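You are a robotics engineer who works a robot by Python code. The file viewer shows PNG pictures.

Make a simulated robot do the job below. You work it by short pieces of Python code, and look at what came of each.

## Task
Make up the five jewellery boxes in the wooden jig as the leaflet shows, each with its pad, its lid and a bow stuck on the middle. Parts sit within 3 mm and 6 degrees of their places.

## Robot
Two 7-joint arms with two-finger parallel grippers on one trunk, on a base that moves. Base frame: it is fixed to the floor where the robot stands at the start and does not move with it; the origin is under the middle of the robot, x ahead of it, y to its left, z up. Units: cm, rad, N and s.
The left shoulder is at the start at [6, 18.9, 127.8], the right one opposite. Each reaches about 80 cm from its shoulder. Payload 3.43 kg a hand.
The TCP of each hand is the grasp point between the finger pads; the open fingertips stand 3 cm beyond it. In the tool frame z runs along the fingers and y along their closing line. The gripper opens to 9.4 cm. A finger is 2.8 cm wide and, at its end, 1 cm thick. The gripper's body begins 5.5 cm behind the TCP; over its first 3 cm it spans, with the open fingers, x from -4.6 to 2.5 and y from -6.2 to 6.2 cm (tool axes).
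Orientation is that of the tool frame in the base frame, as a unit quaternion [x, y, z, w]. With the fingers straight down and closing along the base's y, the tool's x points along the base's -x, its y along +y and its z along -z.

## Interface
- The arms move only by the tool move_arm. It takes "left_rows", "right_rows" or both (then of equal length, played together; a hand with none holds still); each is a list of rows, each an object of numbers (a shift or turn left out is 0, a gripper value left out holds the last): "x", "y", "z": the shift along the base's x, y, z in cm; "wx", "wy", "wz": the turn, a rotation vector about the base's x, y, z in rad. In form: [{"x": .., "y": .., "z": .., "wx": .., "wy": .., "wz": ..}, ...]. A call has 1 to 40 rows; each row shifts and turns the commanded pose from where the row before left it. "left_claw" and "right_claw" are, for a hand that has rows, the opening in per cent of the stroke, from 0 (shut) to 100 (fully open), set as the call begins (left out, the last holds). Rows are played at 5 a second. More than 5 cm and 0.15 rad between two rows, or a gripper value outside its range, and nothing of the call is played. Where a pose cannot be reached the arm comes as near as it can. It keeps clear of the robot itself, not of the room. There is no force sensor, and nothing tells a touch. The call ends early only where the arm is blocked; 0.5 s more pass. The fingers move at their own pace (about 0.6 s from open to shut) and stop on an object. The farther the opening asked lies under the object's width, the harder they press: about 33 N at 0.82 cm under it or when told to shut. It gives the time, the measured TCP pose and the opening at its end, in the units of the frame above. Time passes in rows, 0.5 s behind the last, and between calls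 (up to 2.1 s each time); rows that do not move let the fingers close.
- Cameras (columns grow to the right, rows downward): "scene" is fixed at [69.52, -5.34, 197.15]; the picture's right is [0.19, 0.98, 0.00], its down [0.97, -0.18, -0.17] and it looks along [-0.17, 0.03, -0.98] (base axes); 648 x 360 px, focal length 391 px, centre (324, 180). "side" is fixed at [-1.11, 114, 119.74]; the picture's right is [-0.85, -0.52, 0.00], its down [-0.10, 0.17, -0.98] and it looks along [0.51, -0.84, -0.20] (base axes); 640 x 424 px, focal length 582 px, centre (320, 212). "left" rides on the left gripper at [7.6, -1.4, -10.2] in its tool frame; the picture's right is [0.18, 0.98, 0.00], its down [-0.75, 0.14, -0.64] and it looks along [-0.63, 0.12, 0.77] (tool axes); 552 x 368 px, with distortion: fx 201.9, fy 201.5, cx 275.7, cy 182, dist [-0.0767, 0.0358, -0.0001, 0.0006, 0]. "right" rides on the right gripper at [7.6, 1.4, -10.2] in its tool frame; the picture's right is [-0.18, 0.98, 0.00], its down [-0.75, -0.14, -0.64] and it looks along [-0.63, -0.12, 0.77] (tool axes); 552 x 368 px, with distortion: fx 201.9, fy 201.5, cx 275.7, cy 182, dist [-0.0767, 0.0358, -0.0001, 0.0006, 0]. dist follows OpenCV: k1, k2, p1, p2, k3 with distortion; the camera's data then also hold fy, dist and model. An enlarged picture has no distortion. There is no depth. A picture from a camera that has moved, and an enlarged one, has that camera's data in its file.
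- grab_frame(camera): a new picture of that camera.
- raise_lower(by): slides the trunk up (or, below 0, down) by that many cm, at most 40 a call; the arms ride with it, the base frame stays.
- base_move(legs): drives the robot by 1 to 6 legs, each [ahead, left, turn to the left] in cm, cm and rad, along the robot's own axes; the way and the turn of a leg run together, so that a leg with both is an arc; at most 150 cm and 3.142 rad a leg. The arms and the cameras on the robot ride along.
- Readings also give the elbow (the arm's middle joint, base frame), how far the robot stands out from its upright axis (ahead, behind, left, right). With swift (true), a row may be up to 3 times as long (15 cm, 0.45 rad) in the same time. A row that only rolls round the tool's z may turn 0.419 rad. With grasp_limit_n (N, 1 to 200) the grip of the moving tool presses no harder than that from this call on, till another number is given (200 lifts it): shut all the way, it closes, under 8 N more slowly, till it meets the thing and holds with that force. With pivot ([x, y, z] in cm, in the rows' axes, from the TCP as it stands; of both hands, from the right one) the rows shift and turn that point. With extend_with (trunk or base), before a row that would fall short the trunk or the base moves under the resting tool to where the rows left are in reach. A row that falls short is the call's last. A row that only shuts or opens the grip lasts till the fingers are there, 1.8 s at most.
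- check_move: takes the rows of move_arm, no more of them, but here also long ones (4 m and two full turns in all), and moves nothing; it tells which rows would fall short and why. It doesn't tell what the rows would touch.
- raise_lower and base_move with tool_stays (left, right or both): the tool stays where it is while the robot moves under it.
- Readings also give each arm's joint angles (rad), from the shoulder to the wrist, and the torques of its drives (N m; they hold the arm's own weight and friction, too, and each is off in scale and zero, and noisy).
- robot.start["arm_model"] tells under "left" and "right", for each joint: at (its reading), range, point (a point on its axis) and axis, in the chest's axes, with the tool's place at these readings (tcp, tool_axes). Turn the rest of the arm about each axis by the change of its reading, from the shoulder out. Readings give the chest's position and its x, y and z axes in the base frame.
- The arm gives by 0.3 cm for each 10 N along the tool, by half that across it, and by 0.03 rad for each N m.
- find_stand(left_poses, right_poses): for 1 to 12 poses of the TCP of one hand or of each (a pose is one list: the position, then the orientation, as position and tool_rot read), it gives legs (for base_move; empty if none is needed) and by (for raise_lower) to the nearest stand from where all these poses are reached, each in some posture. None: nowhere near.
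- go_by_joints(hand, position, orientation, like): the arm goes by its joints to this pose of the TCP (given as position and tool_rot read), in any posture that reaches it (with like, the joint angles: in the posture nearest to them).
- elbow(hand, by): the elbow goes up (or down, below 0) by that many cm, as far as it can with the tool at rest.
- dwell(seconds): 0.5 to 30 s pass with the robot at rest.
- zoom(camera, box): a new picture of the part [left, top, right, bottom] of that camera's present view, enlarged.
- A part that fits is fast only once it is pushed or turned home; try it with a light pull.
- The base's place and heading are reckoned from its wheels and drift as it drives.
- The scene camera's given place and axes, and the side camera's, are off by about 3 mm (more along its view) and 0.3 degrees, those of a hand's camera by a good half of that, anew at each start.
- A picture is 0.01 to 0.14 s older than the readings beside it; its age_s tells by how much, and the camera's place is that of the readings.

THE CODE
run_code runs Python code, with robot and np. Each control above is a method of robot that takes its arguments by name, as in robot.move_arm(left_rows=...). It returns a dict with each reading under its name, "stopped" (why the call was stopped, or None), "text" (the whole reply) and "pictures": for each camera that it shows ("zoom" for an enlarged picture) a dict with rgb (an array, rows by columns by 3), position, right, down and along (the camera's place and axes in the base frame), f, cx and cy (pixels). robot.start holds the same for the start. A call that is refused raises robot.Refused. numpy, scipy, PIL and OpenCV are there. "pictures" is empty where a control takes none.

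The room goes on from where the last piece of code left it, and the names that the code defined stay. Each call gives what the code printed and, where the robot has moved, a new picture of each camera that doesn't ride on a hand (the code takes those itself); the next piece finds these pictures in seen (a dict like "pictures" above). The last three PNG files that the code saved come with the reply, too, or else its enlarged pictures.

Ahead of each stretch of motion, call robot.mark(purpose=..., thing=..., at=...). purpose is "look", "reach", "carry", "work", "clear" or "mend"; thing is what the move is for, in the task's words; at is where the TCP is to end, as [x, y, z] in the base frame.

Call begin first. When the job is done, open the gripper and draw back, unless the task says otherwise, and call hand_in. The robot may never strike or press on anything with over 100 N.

Request:
begin()

```text
The code runs in /workdir/runs/start0.
t: 0.0
left_position: [48.26, 32.87, 108.72]
left_tool_rot: [0.0, 1.0, 0.0, -0.001]
left_finger_gap: 9.42
left_joint angles: [0.319, 0.684, 0.168, 1.588, 0.0, 0.7, -0.319]
left_joint torques: [-1.08, -11.95, -7.28, -2.95, -0.01, -0.06, 0.3]
left_elbow: [29.3, 26.39, 148.05]
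right_position: [32.93, -11.74, 114.45]
right_tool_rot: [-0.001, 1.0, 0.0, 0.0]
right_finger_gap: 9.41
right_joint angles: [-0.258, 0.105, 0.311, 2.206, 0.0, 0.52, 0.258]
right_joint torques: [0.0, -7.59, -6.13, -3.17, 0.0, 0.0, 0.0]
right_elbow: [16.76, -16.1, 156.83]
trunk travel left (down, up): [-85.0, 14.0]
robot x, y, heading: [-0.28, 0.08, -0.002]
stands out: [53.4, 23.0, 39.1, 26.8]
chest position: [0.22, 0.16, 127.72]
chest axes: [[1.0, 0.0, -0.0015], [0.0, 1.0, -0.0006], [0.0015, 0.0006, 1.0]]
at 0 s; pictures: scene, side
```

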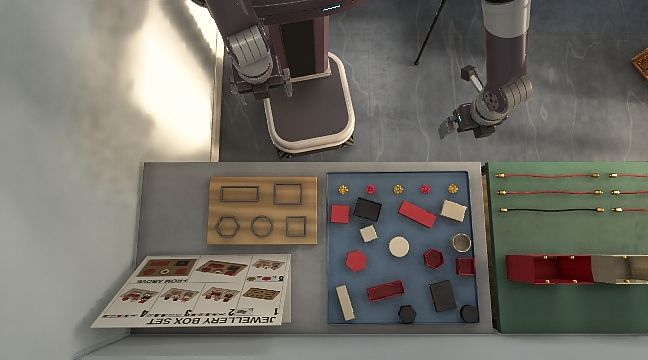

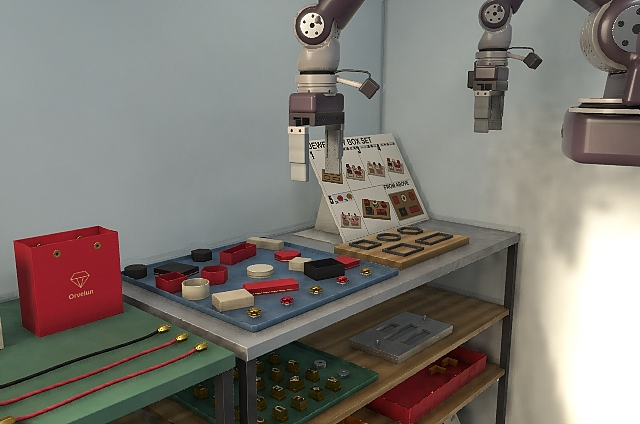

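```python
from PIL import Image
import cv2
print(robot.start.keys())
print(robot.start['arm_model'])
def save(p,name,rot=False):
    im=Image.fromarray(p['rgb'])
    if rot: im=im.rotate(180)
    im.save(name)
r=robot.zoom(camera='scene',box=[85,240,300,340])
p=r['pictures']['zoom']; print(p['rgb'].shape,{k:v for k,v in p.items() if k!='rgb'})
save(p,'leaf.png',True)
r=robot.zoom(camera='side',box=[300,125,440,245])
p=r['pictures']['zoom']; print(p['rgb'].shape)
save(p,'leaf2.png')
r=robot.zoom(camera='scene',box=[315,160,495,335])
p=r['pictures']['zoom']; print(p['rgb'].shape)
save(p,'tray.png')
```

```text
dict_keys(['stopped', 'text', 't', 'left_position', 'left_tool_rot', 'left_finger_gap', 'left_joint angles', 'left_joint torques', 'left_elbow', 'right_position', 'right_tool_rot', 'right_finger_gap', 'right_joint angles', 'right_joint torques', 'right_elbow', 'trunk travel left (down, up)', 'robot x, y, heading', 'stands out', 'chest position', 'chest axes', 'pictures', 'arm_model'])
{'left': {'at': [0.31992, 0.68487, 0.1679, 1.58755, 0.00017, 0.70058, -0.32027], 'range': [[-2.25147, 2.25147], [-0.31416, 2.70526], [-0.45379, 1.65806], [0.03491, 2.56563], [-2.86234, 2.86234], [-2.00713, 0.95993], [-3.00197, 3.00197]], 'point': [[5.82, 18.81, -9.94], [5.8, 18.8, 0.06], [15.32, 21.96, 12.37], [28.82, 26.43, 20.23], [36.64, 29.02, 15.87], [47.93, 32.76, 1.83], [47.94, 32.77, -5.17]], 'axis': [[-0.0015, -0.0006, 1.0], [-0.3146, 0.9492, 0.0001], [-0.3146, 0.9492, 0.0001], [-0.3146, 0.9492, 0.0001], [-0.6135, -0.2034, 0.763], [-0.3147, 0.9492, 0.0], [-0.0021, -0.0007, 1.0]], 'slides': [False, False, False, False, False, False, False], 'tcp': [47.97, 32.78, -18.67], 'tool_axes': [[-1.0, 0.0001, -0.0021], [0.0001, 1.0, 0.0007], [0.0021, 0.0007, -1.0]]}, 'right': {'at': [-0.25813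, 0.10472, 0.31084, 2.20557, -0.00035, 0.51976, 0.25831], 'range': [[-2.25147, 2.25147], [-0.31416, 2.70526], [-0.45379, 1.65806], [0.03491, 2.56563], [-2.86234, 2.86234], [-2.00713, 0.95993], [-3.00197, 3.00197]], 'point': [[5.82, -18.96, -9.96], [5.8, -18.96, 0.04], [7.39, -18.55, 15.83], [16.63, -16.11, 28.97], [23.71, -14.24, 23.2], [32.58, -11.9, 7.25], [32.59, -11.89, 0.25]], 'axis': [[0.0015, 0.0006, -1.0], [-0.2552, 0.9669, 0.0002], [-0.2552, 0.9669, 0.0002], [-0.2552, 0.9669, 0.0002], [0.4821, 0.1274, -0.8668], [-0.2555, 0.9668, 0.0], [0.0021, 0.0006, -1.0]], 'slides': [False, False, False, False, False, False, False], 'tcp': [32.62, -11.89, -13.25], 'tool_axes': [[-1.0, 0.0, -0.0021], [0.0, 1.0, 0.0006], [0.0021, 0.0006, -1.0]]}}
(360, 648, 3) {'position': array([ 69.52,  -5.34, 197.15]), 'right': array([0.1859, 0.9826, 0.    ]), 'down': array([ 0.9678, -0.1831, -0.173 ]), 'along': array([-0.17  ,  0.0322, -0.9849]), 'f': 1178.9, 'cx': 720.3, 'cy': -151.5, 'age_s': 0.081}
(424, 640, 3)
(360, 648, 3)
at 0 s; pictures: leaf.png, leaf2.png, tray.png
```

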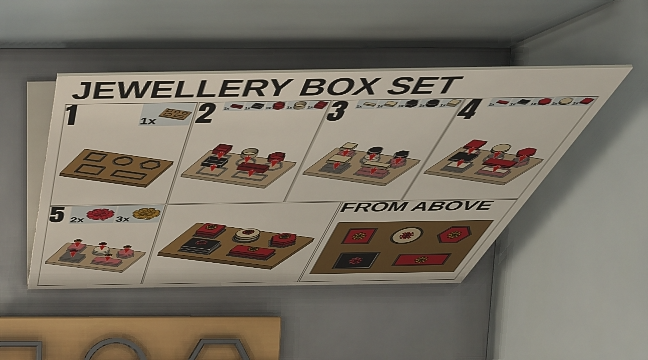

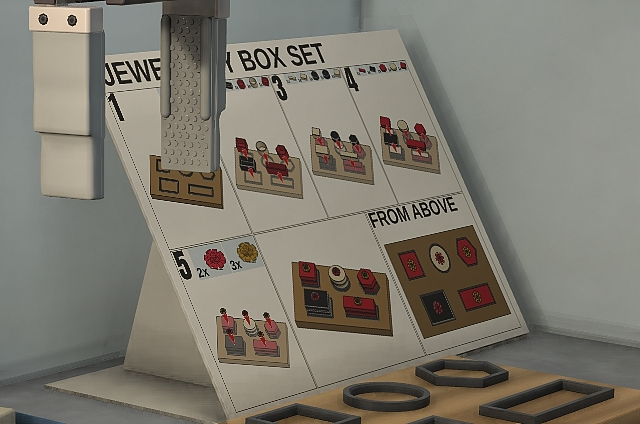

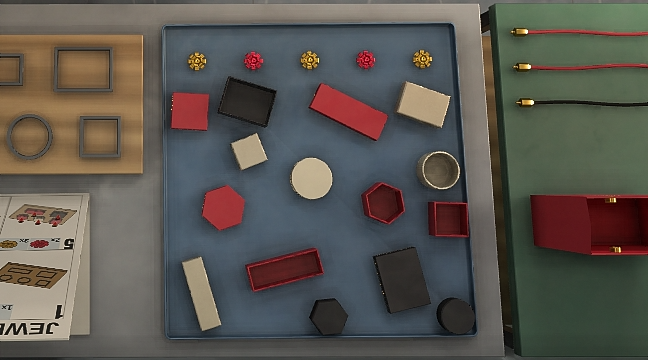

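```python
def zoom(cam,box):
    return robot.zoom(camera=cam,box=box)['pictures']['zoom']
def up(p,name,rot=False,s=2):
    im=Image.fromarray(p['rgb'])
    if rot: im=im.rotate(180)
    im=im.resize((im.width*s,im.height*s),Image.LANCZOS)
    im.save(name)
up(zoom('scene',[180,255,288,315]),'a.png',True)
up(zoom('scene',[95,255,203,315]),'b.png',True)
up(zoom('side',[335,160,435,230]),'c.png')
```

```text
at 0 s; pictures: a.png, b.png, c.png
```

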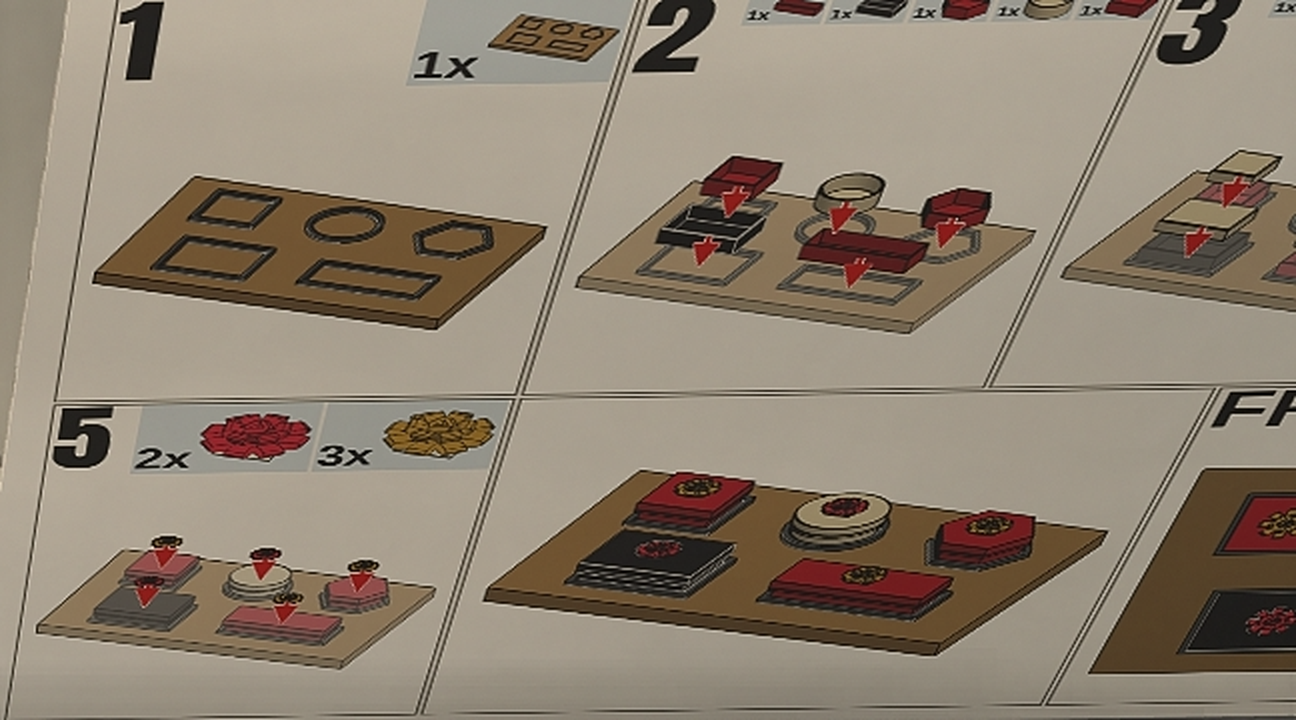

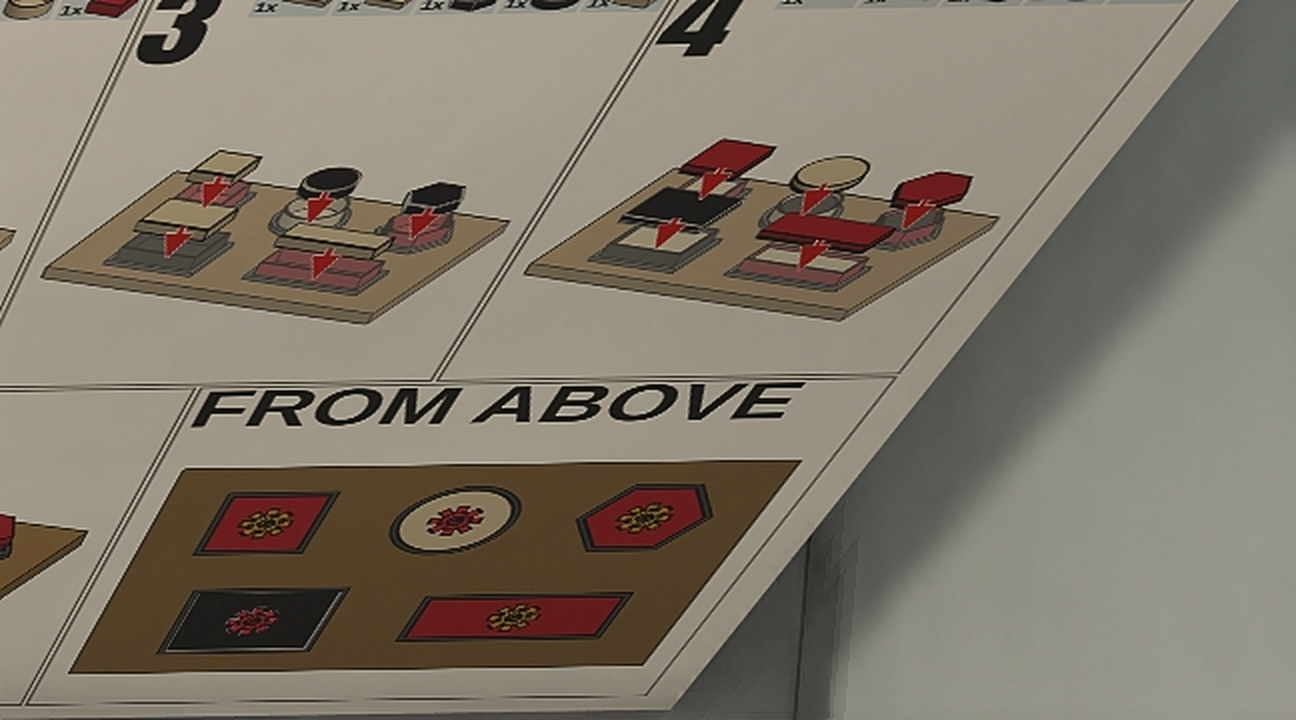

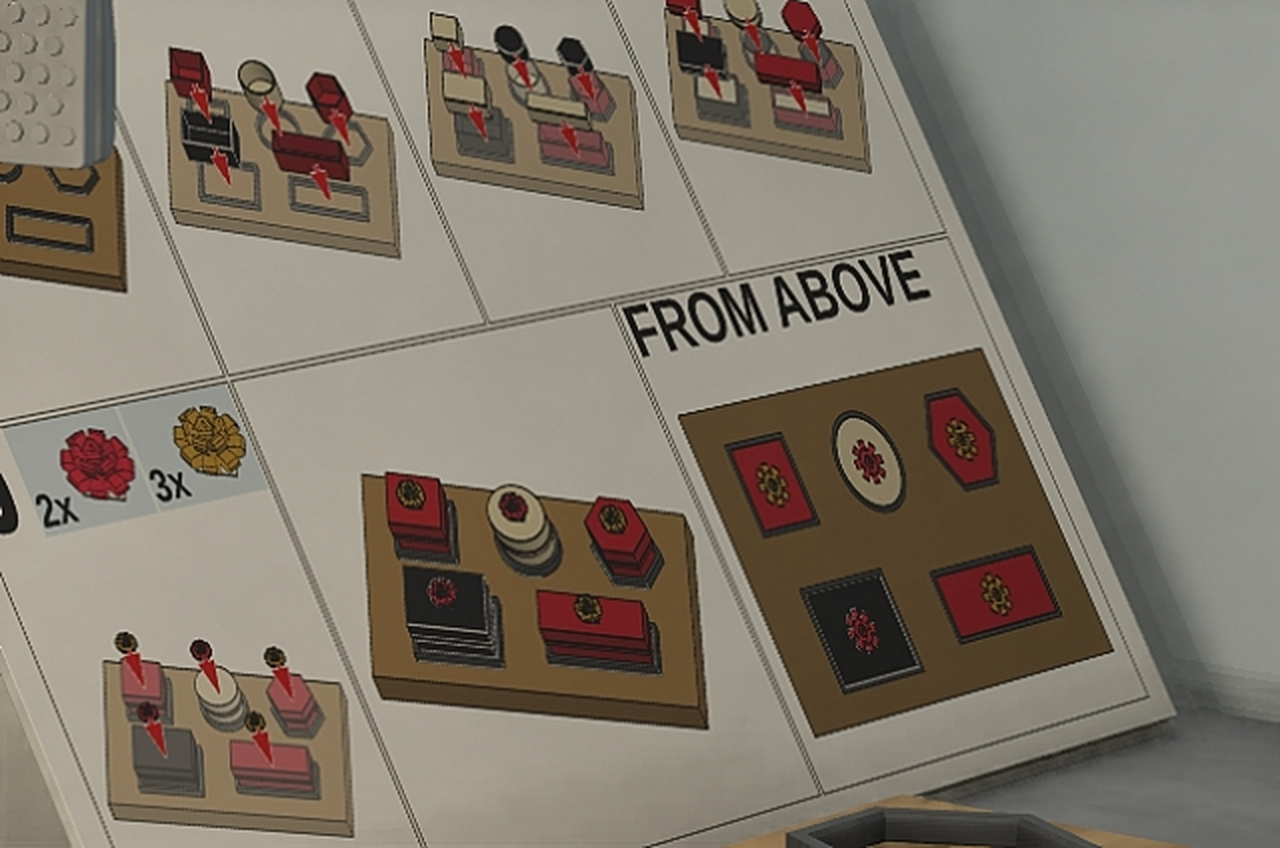

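```python
Z={}
Z['jig']=zoom('scene',[200,172,326,250]); up(Z['jig'],'a.png')
Z['s_tray1']=zoom('side',[115,235,255,328]); up(Z['s_tray1'],'b.png')
Z['s_tray2']=zoom('side',[230,225,400,338]); up(Z['s_tray2'],'c.png')
```

```text
at 0 s; pictures: a.png, b.png, c.png
```

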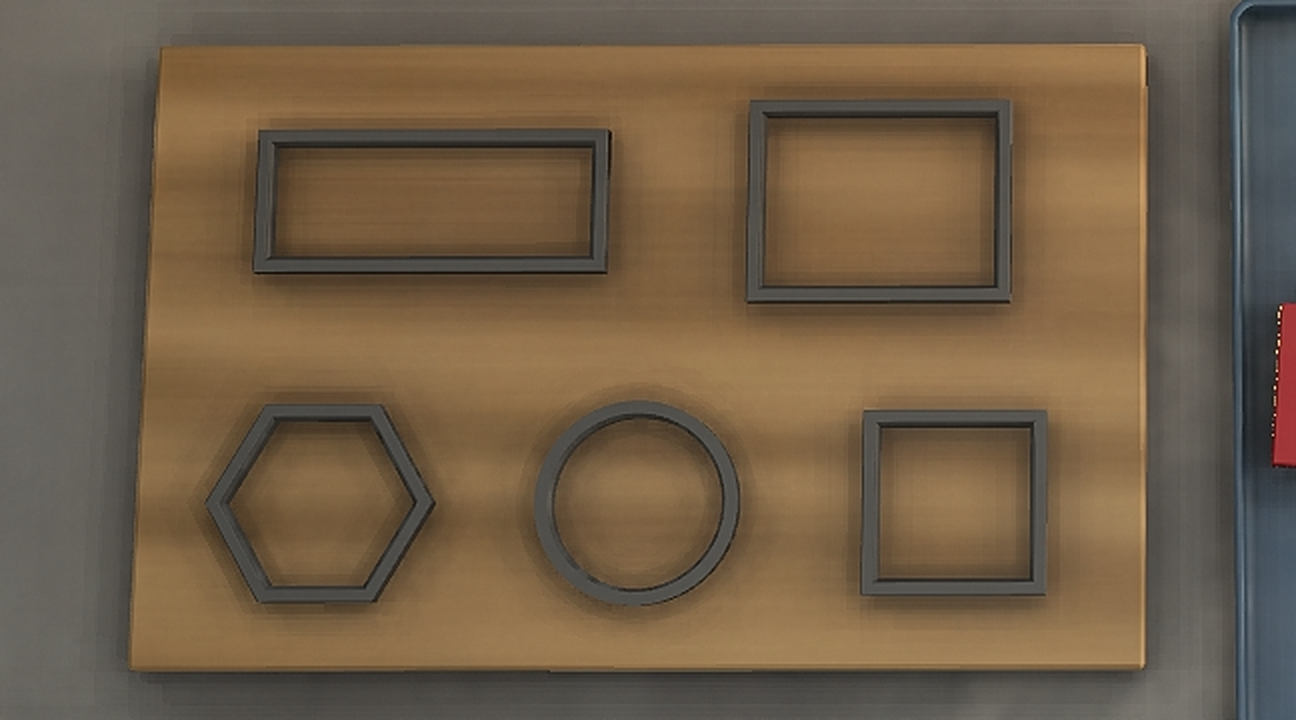

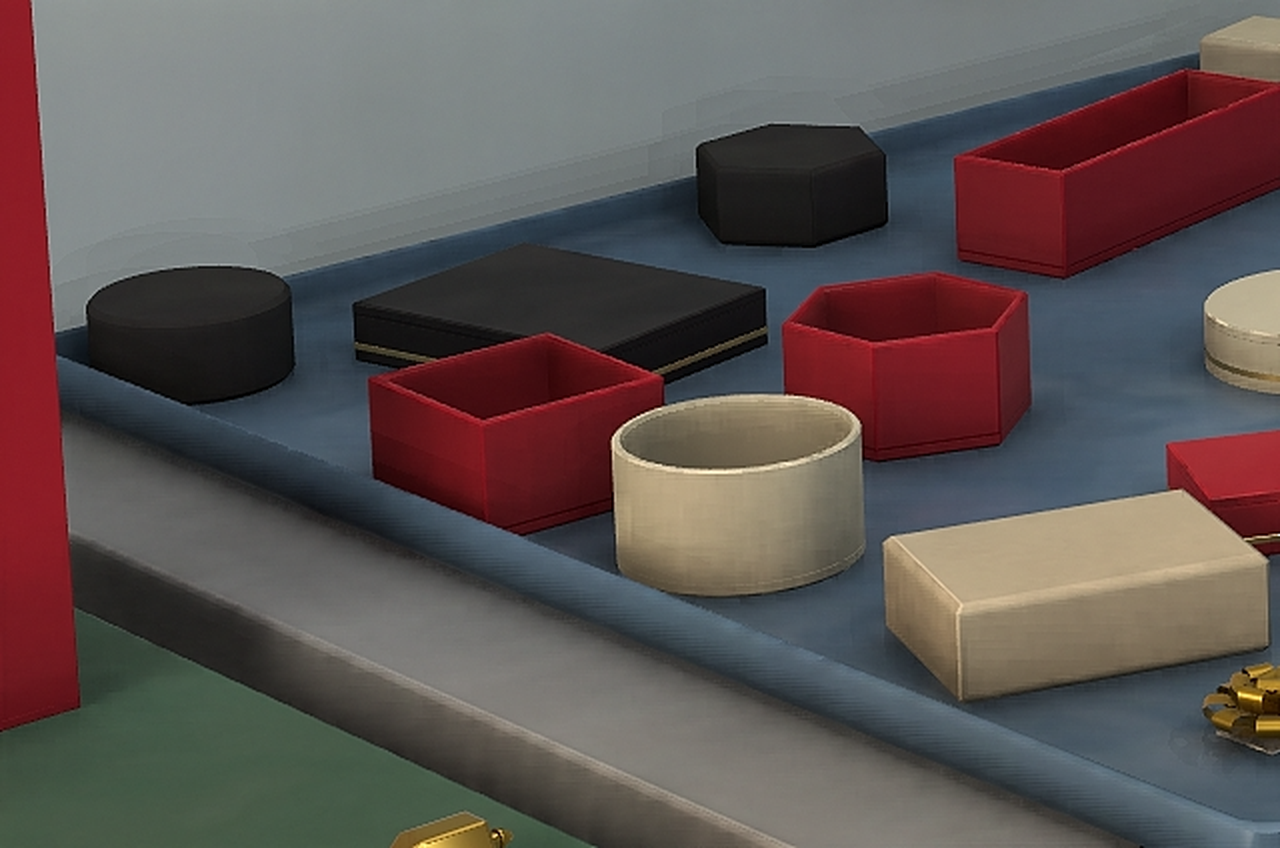

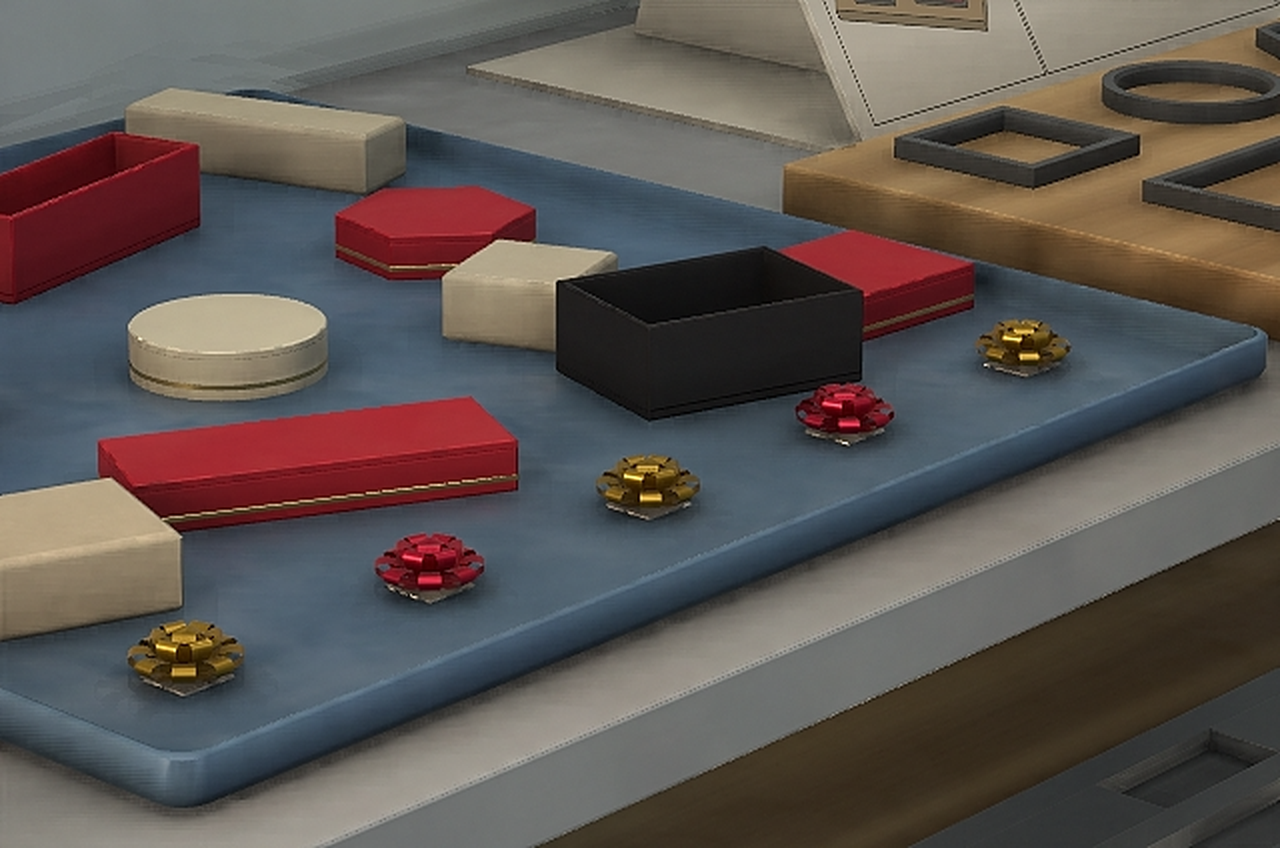

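```python
up(zoom('scene',[100,295,240,325]),'a.png',True)
Z['s_jig']=zoom('side',[330,200,475,296]); up(Z['s_jig'],'b.png')
up(zoom('side',[330,128,410,181]),'c.png')
```

```text
at 0 s; pictures: a.png, b.png, c.png
```

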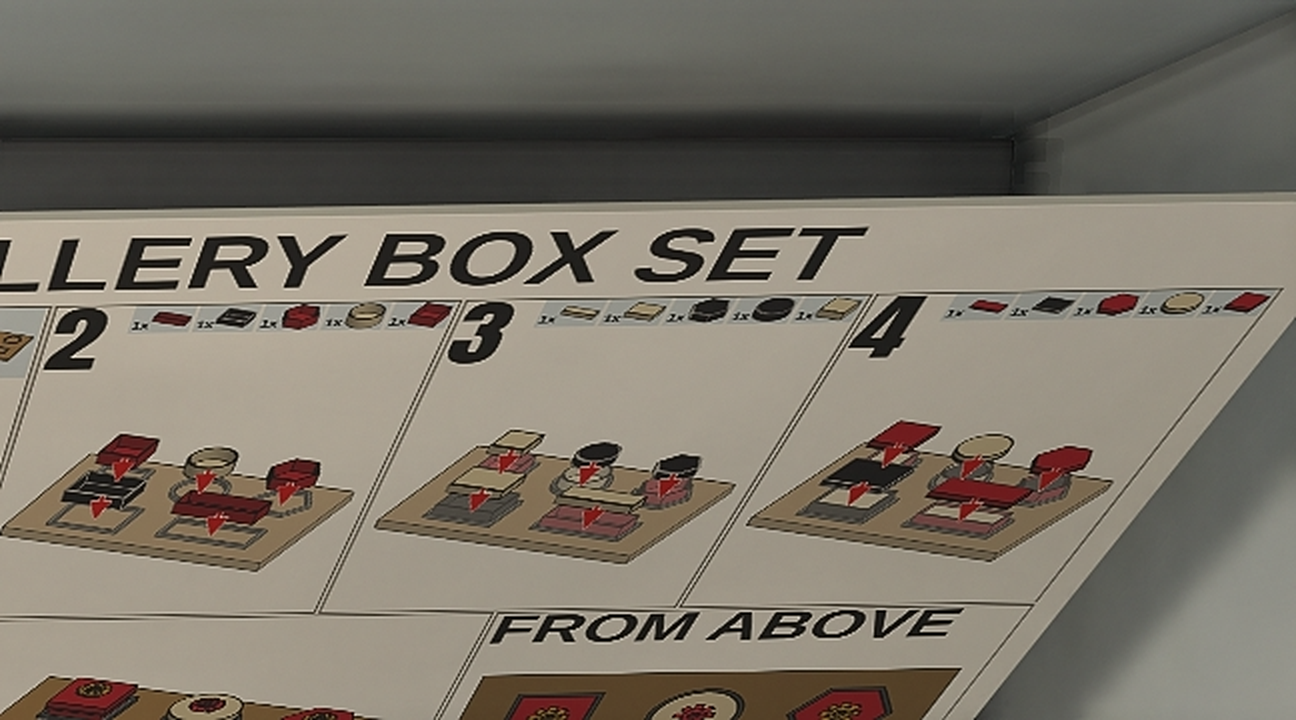

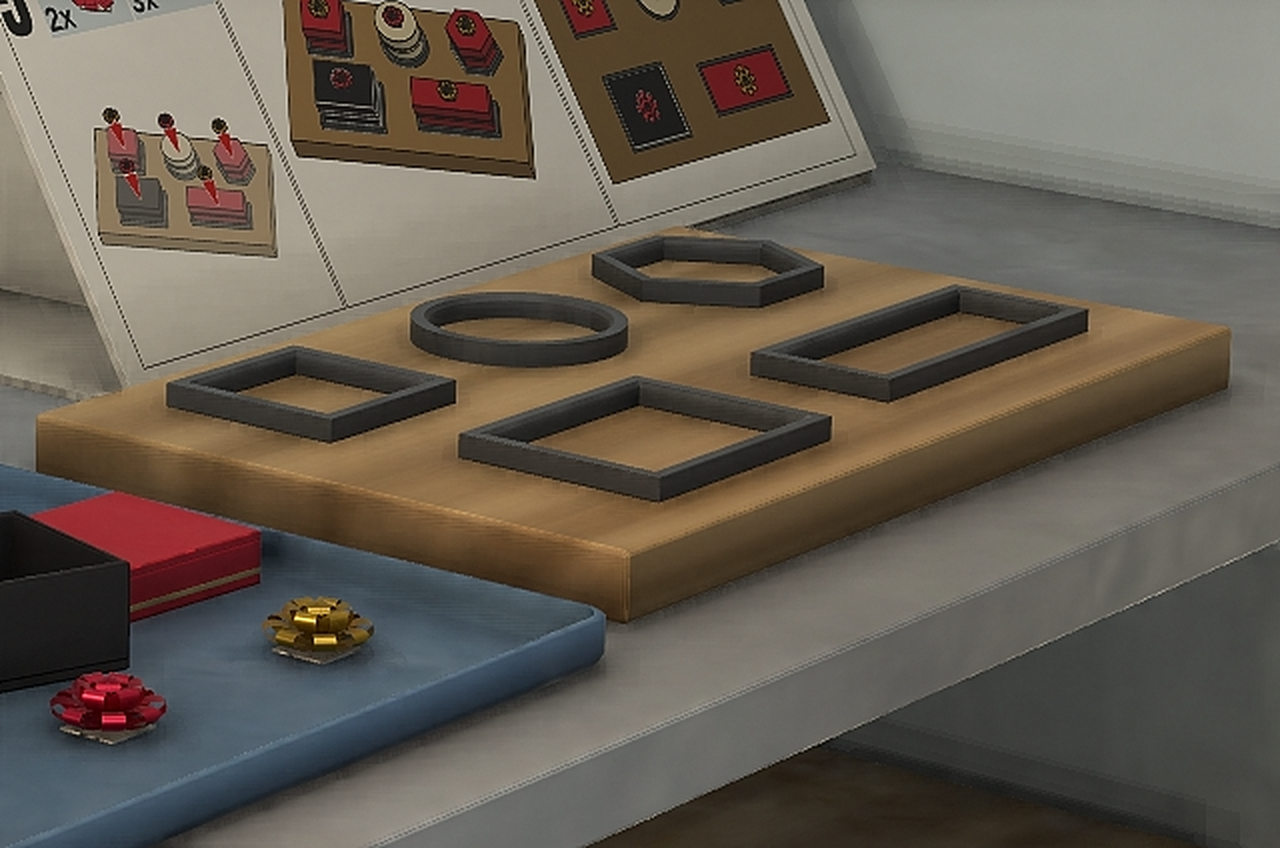

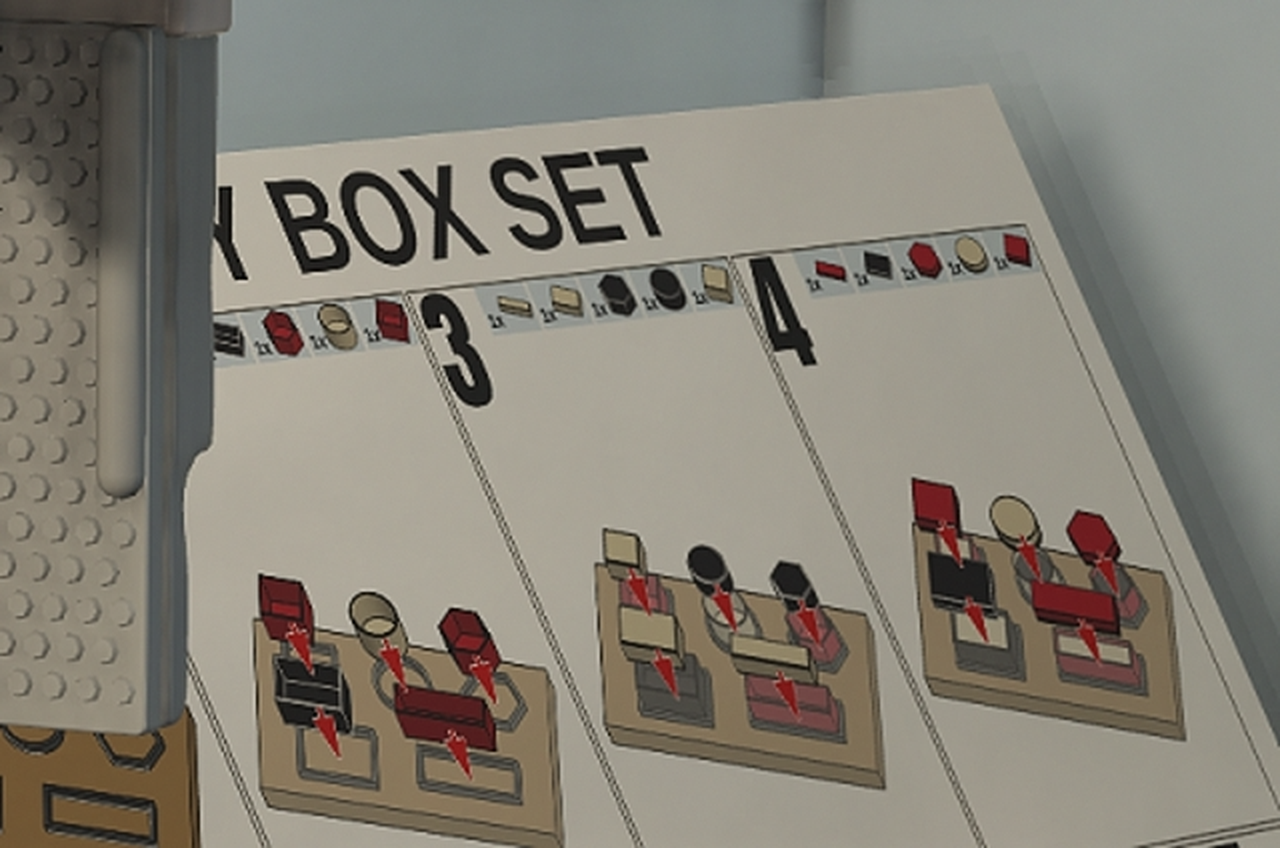

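```python
def ray(p,u,v):
    d=p['right']*(u-p['cx'])/p['f']+p['down']*(v-p['cy'])/p['f']+p['along']
    return np.array(p['position'],float),d/np.linalg.norm(d)
def tri(obs):
    A=np.zeros((3,3));b=np.zeros(3)
    for o,d in obs:
        M=np.eye(3)-np.outer(d,d);A+=M;b+=M@o
    x=np.linalg.solve(A,b)
    return x,[np.linalg.norm(np.cross(x-o,d)) for o,d in obs]
def onz(p,u,v,z):
    o,d=ray(p,u,v);return o+d*(z-o[2])/d[2]
def proj(p,X):
    X=np.atleast_2d(X)-p['position']
    z=X@p['along'];return np.stack([p['cx']+p['f']*(X@p['right'])/z,p['cy']+p['f']*(X@p['down'])/z],1)
np.set_printoptions(precision=2,suppress=True,linewidth=150)
J=Z['jig'];S=Z['s_jig']
for a,b in [((1146,45),(628,550)),((161,47),(1229,328)),((1145,667),(37,418)),((1012,100),(660,476)),((750,100),(831,417)),((1011,302),(459,433)),((1047,410),(331,418)),((1046,595),(167,383)),((259,130),(1088,311)),((611,130),(890,378))]:
    print(tri([ray(J,a[0]/2,a[1]/2),ray(S,b[0]/2,b[1]/2)]))
print({k:v for k,v in J.items() if k!='rgb'})
print({k:v for k,v in S.items() if k!='rgb'})
for c in ['left','right']:
    p=robot.grab_frame(camera=c)['pictures'][c]
    print({k:v for k,v in p.items() if k!='rgb'})
    up(p,c+'.png')
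```

```text
(array([48.61, -3.37, 82.36]), [np.float64(0.23980580195972845), np.float64(0.23980580195974513)])
(array([ 42.75, -34.69,  82.28]), [np.float64(0.24212306358463137), np.float64(0.2421230635846305)])
(array([68.09, -7.02, 82.25]), [np.float64(0.23435183388059738), np.float64(0.23435183388062203)])
(array([49.7 , -7.93, 83.06]), [np.float64(0.24109235262052353), np.float64(0.24109235262053427)])
(array([ 48.15, -16.18,  83.  ]), [np.float64(0.25877429446362094), np.float64(0.25877429446361727)])
(array([56.08, -9.11, 83.04]), [np.float64(0.23685322281807203), np.float64(0.23685322281809237)])
(array([59.68, -8.58, 83.08]), [np.float64(0.25250434687186996), np.float64(0.25250434687186435)])
(array([65.36, -9.64, 83.05]), [np.float64(0.2542101043821247), np.float64(0.25421010438211156)])
(array([ 46.17, -31.8 ,  82.97]), [np.float64(0.23792705100390915), np.float64(0.23792705100389802)])
(array([ 48.24, -20.73,  83.07]), [np.float64(0.19420320555119477), np.float64(0.1942032055512168)])
{'position': array([ 69.52,  -5.34, 197.15]), 'right': array([0.19, 0.98, 0.  ]), 'down': array([ 0.97, -0.18, -0.17]), 'along': array([-0.17,  0.03, -0.98]), 'f': 1805.3, 'cx': 605.5, 'cy': 36.9, 'age_s': 0.081}
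{'position': array([ -1.11, 114.  , 119.74]), 'right': array([-0.85, -0.52,  0.  ]), 'down': array([-0.1 ,  0.17, -0.98]), 'along': array([ 0.51, -0.84, -0.2 ]), 'f': 2570.9, 'cx': -44.1, 'cy': 53.1, 'age_s': 0.102}
{'position': array([ 40.65,  31.45, 119.21]), 'right': array([-0.18,  0.98, -0.  ]), 'down': array([0.75, 0.14, 0.64]), 'along': array([ 0.63,  0.12, -0.77]), 'f': 201.9, 'cx': 275.7, 'cy': 182.0, 'fy': 201.5, 'dist': array([-0.08,  0.04, -0.  ,  0.  ,  0.  ]), 'model': 'radial', 'age_s': 0.021}
{'position': array([ 25.31, -10.47, 124.68]), 'right': array([ 0.19,  0.98, -0.  ]), 'down': array([ 0.75, -0.14,  0.64]), 'along': array([ 0.63, -0.12, -0.77]), 'f': 201.9, 'cx': 275.7, 'cy': 182.0, 'fy': 201.5, 'dist': array([-0.08,  0.04, -0.  ,  0.  ,  0.  ]), 'model': 'radial', 'age_s': 0.049}
at 0 s; pictures: left.png, right.png
```

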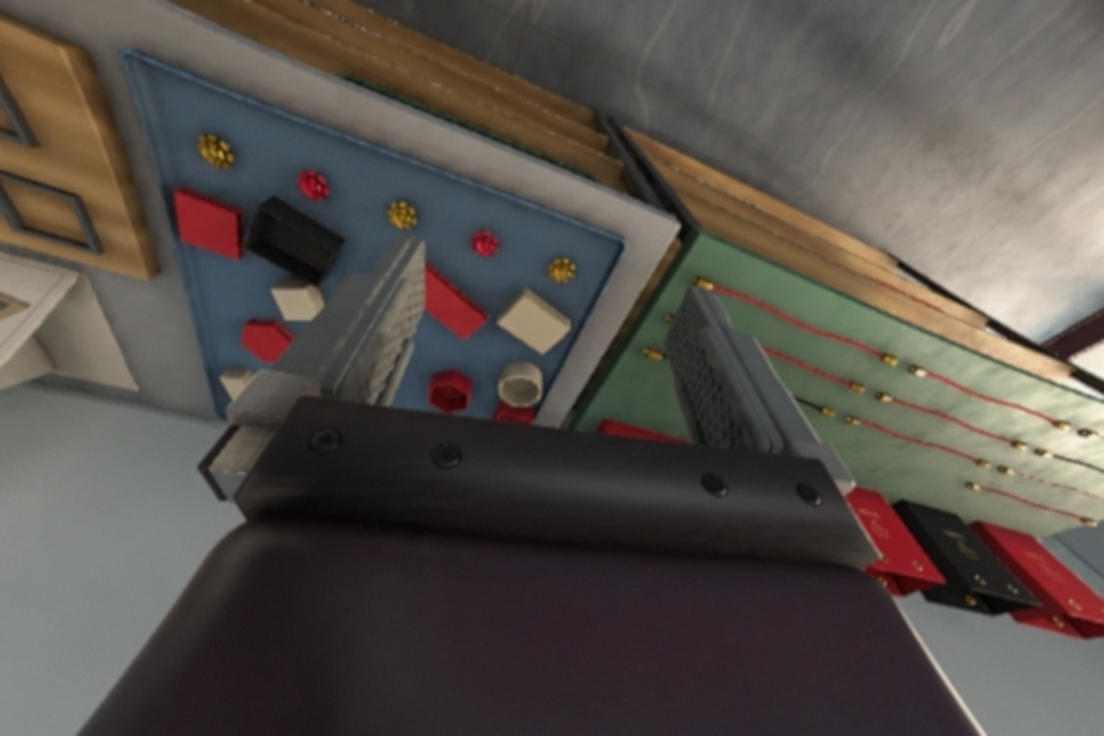

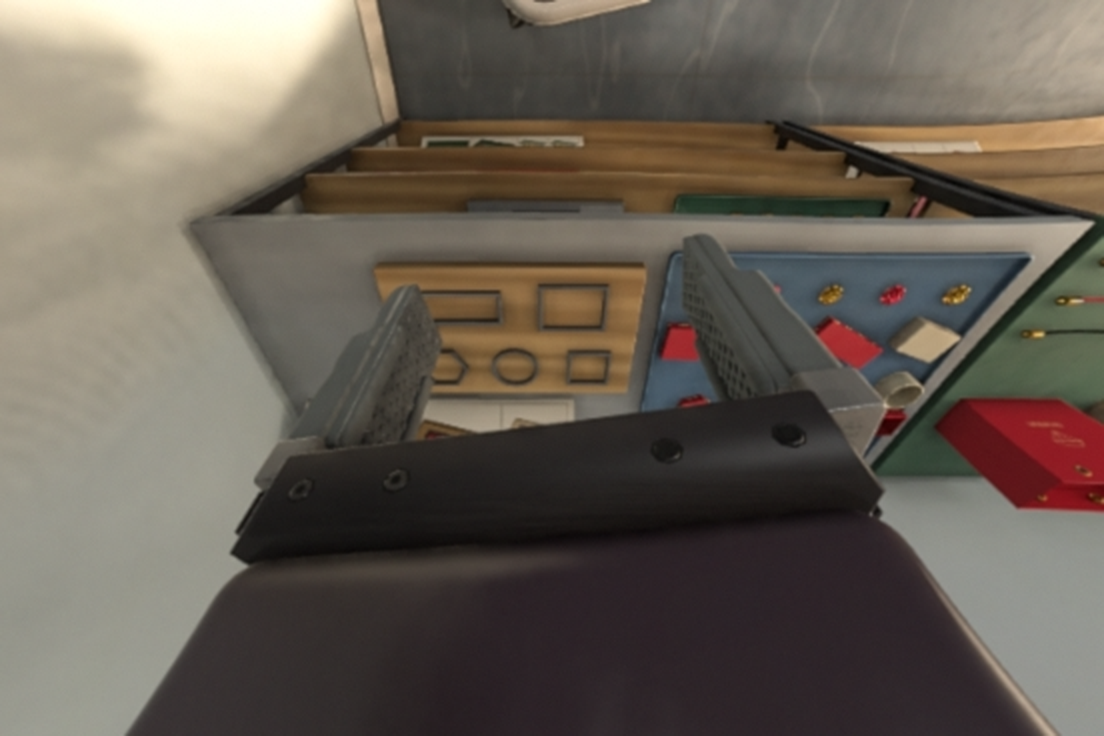

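```python
tiles={'t00':[322,176,430,236],'t01':[385,176,493,236],'t10':[322,220,430,280],'t11':[385,220,493,280],'t20':[322,270,430,330],'t21':[385,270,493,330]}
for k,b in tiles.items(): Z[k]=zoom('scene',b)
for i,n in enumerate('abc'):
    im=np.hstack([Z['t%d0'%i]['rgb'],Z['t%d1'%i]['rgb']])
    Image.fromarray(im).save(n+'.png')
print({k:v for k,v in Z['t00'].items() if k!='rgb'})
for c in ['scene']:
    p=robot.start['pictures']['scene']
    for uv,z in [((144,162),80.3),((481,162),80.3),((492,333),80.3),((315,152),15),((315,152),25),((280,150),20),((350,135),20),((469,313),83),((345,303),83),((462,242),83),((454,188),82)]:
        print(uv,onz(p,*uv,z))
```

```text
{'position': array([ 69.52,  -5.34, 197.15]), 'right': array([0.19, 0.98, 0.  ]), 'down': array([ 0.97, -0.18, -0.17]), 'along': array([-0.17,  0.03, -0.98]), 'f': 2346.9, 'cx': 12.0, 'cy': 24.0, 'age_s': 0.081}
(144, 162) [ 33.63 -54.56  80.3 ]
(481, 162) [52.78 46.69 80.3 ]
(492, 333) [101.53  37.13  80.3 ]
(315, 152) [23.9  -1.09 15.  ]
(315, 152) [26.41 -1.32 25.  ]
(280, 150) [ 21.18 -17.06  20.  ]
(350, 135) [20.14 16.43 20.  ]
(469, 313) [94.45 31.21 83.  ]
(345, 303) [85.37 -2.33 83.  ]
(462, 242) [75.04 34.1  83.  ]
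(454, 188) [59.22 36.01 82.  ]
at 0 s; pictures: a.png, b.png, c.png
```

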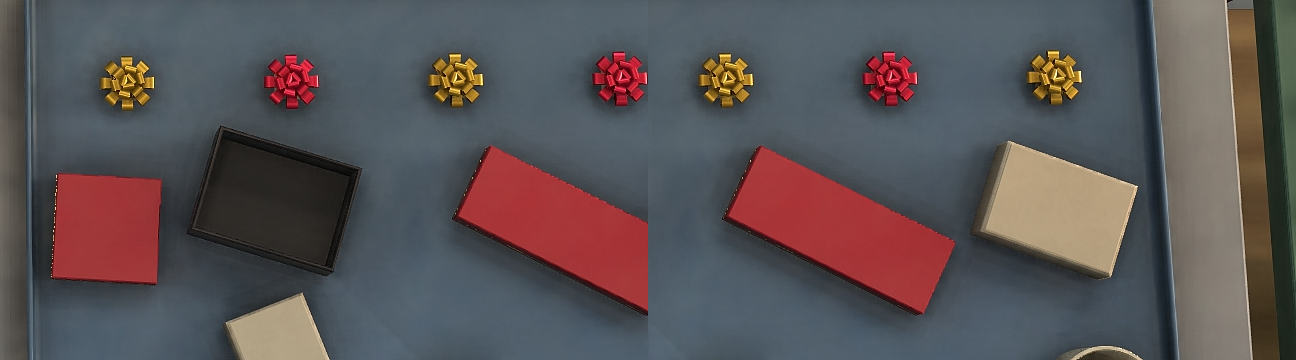

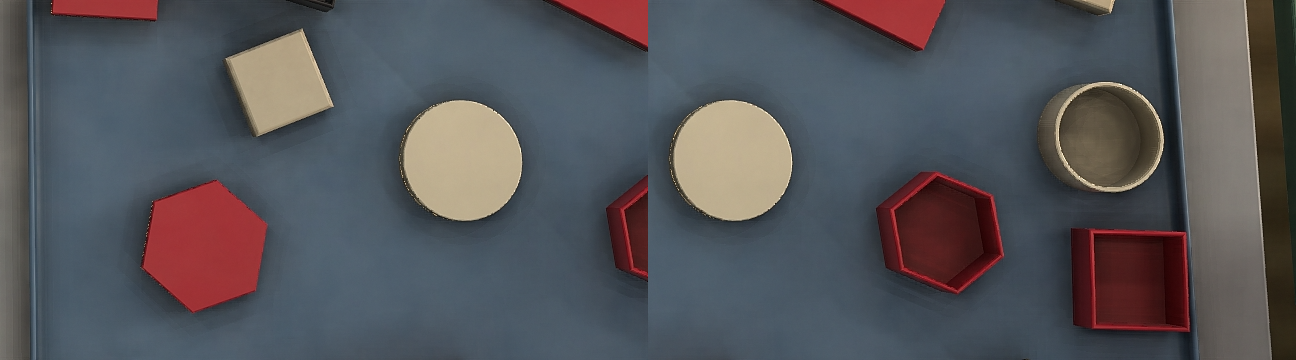

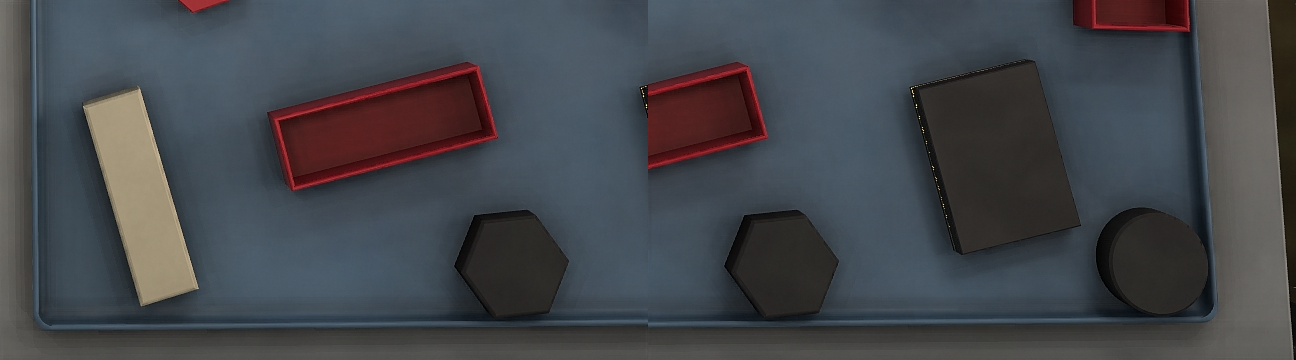

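```python
lib=r'''
import numpy as np, cv2
from PIL import Image
from scipy.spatial.transform import Rotation as Rot
from scipy.ndimage import map_coordinates, gaussian_filter
from scipy.optimize import least_squares
def corr(p,d):
    """camera p corrected by d=(shift in camera axes, turn in camera axes)"""
    R=np.stack([p['right'],p['down'],p['along']],1)
    u,s,vt=np.linalg.svd(R);R=u@vt
    q=dict(p);q['position']=np.array(p['position'])+R@np.asarray(d[:3])
    R2=R@Rot.from_rotvec(d[3:6]).as_matrix()
    q['right'],q['down'],q['along']=R2[:,0],R2[:,1],R2[:,2]
    return q
def ray(p,u,v):
    d=p['right']*(u-p['cx'])/p['f']+p['down']*(v-p['cy'])/p['f']+p['along']
    return np.array(p['position'],float),d/np.linalg.norm(d)
def onz(p,u,v,z):
    o,d=ray(p,u,v);return o+d*(z-o[2])/d[2]
def proj(p,X):
    X=np.atleast_2d(X)-p['position']
    z=X@p['along'];return np.stack([p['cx']+p['f']*(X@p['right'])/z,p['cy']+p['f']*(X@p['down'])/z],1)
def poly(shape,a,b=None):
    """a,b: full widths. rect: a along local x, b along local y. hex: a across flats, flats normal to local x"""
    if shape=='rect': return np.array([[a,b],[-a,b],[-a,-b],[a,-b]])/2
    if shape=='hex':
        t=np.radians(30+60*np.arange(6));return np.stack([np.cos(t),np.sin(t)],1)*a/2/np.cos(np.pi/6)
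    t=np.arange(48)*2*np.pi/48;return np.stack([np.cos(t),np.sin(t)],1)*a/2*1.0014
def ring(o,z,grow=0):
    P=poly(o['shape'],o['a']+2*grow,o.get('b',o['a'])+2*grow)
    c,s=np.cos(o['yaw']),np.sin(o['yaw'])
    P=P@np.array([[c,s],[-s,c]])+[o['x'],o['y']]
    return np.c_[P,np.full(len(P),z)]
def draw(p,polys,name=None,s=2,col=(0,255,0),im=None):
    if im is None: im=cv2.resize(p['rgb'],None,fx=s,fy=s,interpolation=cv2.INTER_CUBIC)
    for P in polys:
        uv=proj(p,P)*s-0.5
        cv2.polylines(im,[np.round(uv*16).astype(np.int32)],True,col,1,cv2.LINE_AA,4)
    if name: Image.fromarray(im).save(name)
    return im
def findedge(p,uv,n,w=4.0,sig=0.8,minstr=4,tl=1.5):
    """search along normals n for the strongest colour edge; pixel centres at +0.5"""
    if 'fl' not in p: p['fl']=np.stack([gaussian_filter(np.sqrt(p['rgb'][...,k].astype(float)*128),sig) for k in range(3)])
    t=np.arange(-w-0.5,w+0.51,0.25);T=np.stack([-n[:,1],n[:,0]],1)
    prof=0
    for a in (-tl,0,tl):
        pts=uv[:,None,:]+t[None,:,None]*n[:,None,:]+a*T[:,None,:]-0.5
        prof=prof+np.stack([map_coordinates(p['fl'][k],[pts[...,1],pts[...,0]],order=1,mode='nearest') for k in range(3)],-1)/3
    g=np.linalg.norm(prof[:,4:]-prof[:,:-4],axis=-1);tt=t[2:-2]
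    i=np.argmax(g*np.exp(-0.3*(tt/w)**2),1);ok=(i>1)&(i<len(tt)-2);i=np.clip(i,2,len(tt)-3);r=np.arange(len(uv))
    g0,g1,g2=g[r,i-2],g[r,i],g[r,i+2];den=g0-2*g1+g2
    off=tt[i]+np.clip(0.25*(g0-g2)/np.where(den<-1e-6,den,-1e-6),-.5,.5)
    H,W=p['rgb'].shape[:2]
    ok&=(g1>minstr)&(uv[:,0]>w+2)&(uv[:,0]<W-w-2)&(uv[:,1]>w+2)&(uv[:,1]<H-w-2)
    return off,ok,g1
'''
open('lib.py','w').write(lib);exec(lib)
# first estimates
def T(t,pts,z): return np.array([onz(Z[t],u-(648 if t[2]=='1' else 0),v,z) for u,v in pts])
s1,s2=Z['s_tray1'],Z['s_tray2']
def tr(t,a,s,b): 
    return tri([ray(Z[t],a[0]-(648 if t[2]=='1' else 0),a[1]),ray(s,b[0]/2,b[1]/2)])
print('sqbox',tr('t11',(1186,232),s1,(485,421)),tr('t11',(1189,331),s1,(370,378)))
print('sqbox bottom', onz(s1,485/2,0,0)*0)
print('longbox',tr('t20',(478,66),s1,(1063,171)),tr('t20',(497,137),s1,(955,157)))
print('blackbox',tr('t00',(361,168),s2,(648,324)),tr('t00',(221,127),s2,(862,292)))
print('longlid',tr('t01',(763,146),s2,(518,440)),tr('t01',(922,314),s2,(98,441)))
print('sqlid',tr('t00',(58,174),s2,(974,264)))
print('rectpad',tr('t01',(1137,185),s1,(960,612)))
print('blacklid',tr('t21',(1081,226),s1,(354,302)))
def vert(s,top,bot,X):
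    o,d=ray(s,bot[0]/2,bot[1]/2); t=(X[:2]-o[:2])@d[:2]/(d[:2]@d[:2]); return o+t*d
print(vert(s1,None,(1063,277),tr('t20',(478,66),s1,(1063,171))[0]))
print(vert(s2,None,(649,420),tr('t00',(361,168),s2,(648,324))[0]))
print(vert(s2,None,(518,489),tr('t01',(763,146),s2,(518,440))[0]))
print(vert(s1,None,(960,701),tr('t01',(1137,185),s1,(960,612))[0]))
```

```text
sqbox (array([80.43, 36.48, 83.62]), [np.float64(0.26161917917529764), np.float64(0.26161917917532707)]) (array([84.91, 35.5 , 83.56]), [np.float64(0.27605417134571275), np.float64(0.27605417134572735)])
sqbox bottom [ 0. -0.  0.]
longbox (array([82.63, 14.69, 83.63]), [np.float64(0.2823790325765448), np.float64(0.28237903257657143)]) (array([85.96, 14.88, 83.55]), [np.float64(0.30164394326298916), np.float64(0.3016439432629744)])
blackbox (array([60.34, 13.89, 83.6 ]), [np.float64(0.331334226603607), np.float64(0.33133422660360495)]) (array([57.05,  7.59, 83.44]), [np.float64(0.27539493625910266), np.float64(0.2753949362591004)])
longlid (array([60.3 , 20.72, 82.17]), [np.float64(0.2572252879184621), np.float64(0.2572252879184726)]) (array([69.8 , 26.58, 82.13]), [np.float64(0.31513560049487976), np.float64(0.3151356004948527)])
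sqlid (array([57.68, -0.62, 82.14]), [np.float64(0.2631107092409812), np.float64(0.26311070924098756)])
rectpad (array([65.65, 38.22, 82.74]), [np.float64(0.3164133571980697), np.float64(0.31641335719808855)])
blacklid (array([92.8 , 28.72, 82.25]), [np.float64(0.26039032642206017), np.float64(0.26039032642204435)])
[82.9  14.92 80.94]
[60.6  14.05 80.79]
[60.52 20.87 80.81]
[65.92 38.46 80.95]
at 0 s; pictures: none, as the robot has not moved
```

```python
Z['L0']=zoom('left',[70,50,215,195]);Z['L1']=zoom('left',[185,80,335,215])
Z['R0']=zoom('right',[195,115,335,210]);Z['R1']=zoom('right',[385,125,505,215])
im=np.vstack([np.hstack([Z['L0']['rgb'],Z['L1']['rgb']]),np.hstack([Z['R0']['rgb'],Z['R1']['rgb']])])
Image.fromarray(im).save('a.png')
print({k:v for k,v in Z['L0'].items() if k!='rgb'})
Z['sL']=zoom('side',[270,100,376,190]);Z['sR']=zoom('side',[440,65,546,140])
Z['cL']=zoom('scene',[420,90,528,150]);Z['cR']=zoom('scene',[210,55,318,115])
Image.fromarray(np.hstack([Z['sL']['rgb'],Z['sR']['rgb']])).save('b.png')
Image.fromarray(np.hstack([Z['cL']['rgb'],Z['cR']['rgb']])).save('c.png')
r=robot.grab_frame(camera='left');print(r.keys());print(r['text'])
```

```text
{'position': array([ 40.65,  31.45, 119.21]), 'right': array([-0.18,  0.98, -0.  ]), 'down': array([0.75, 0.14, 0.64]), 'along': array([ 0.63,  0.12, -0.77]), 'f': 496.1, 'cx': 615.0, 'cy': 338.8, 'age_s': 0.021}
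dict_keys(['stopped', 'text', 'taken', 'pictures'])
taken
at 0 s; pictures: a.png, b.png, c.png
```

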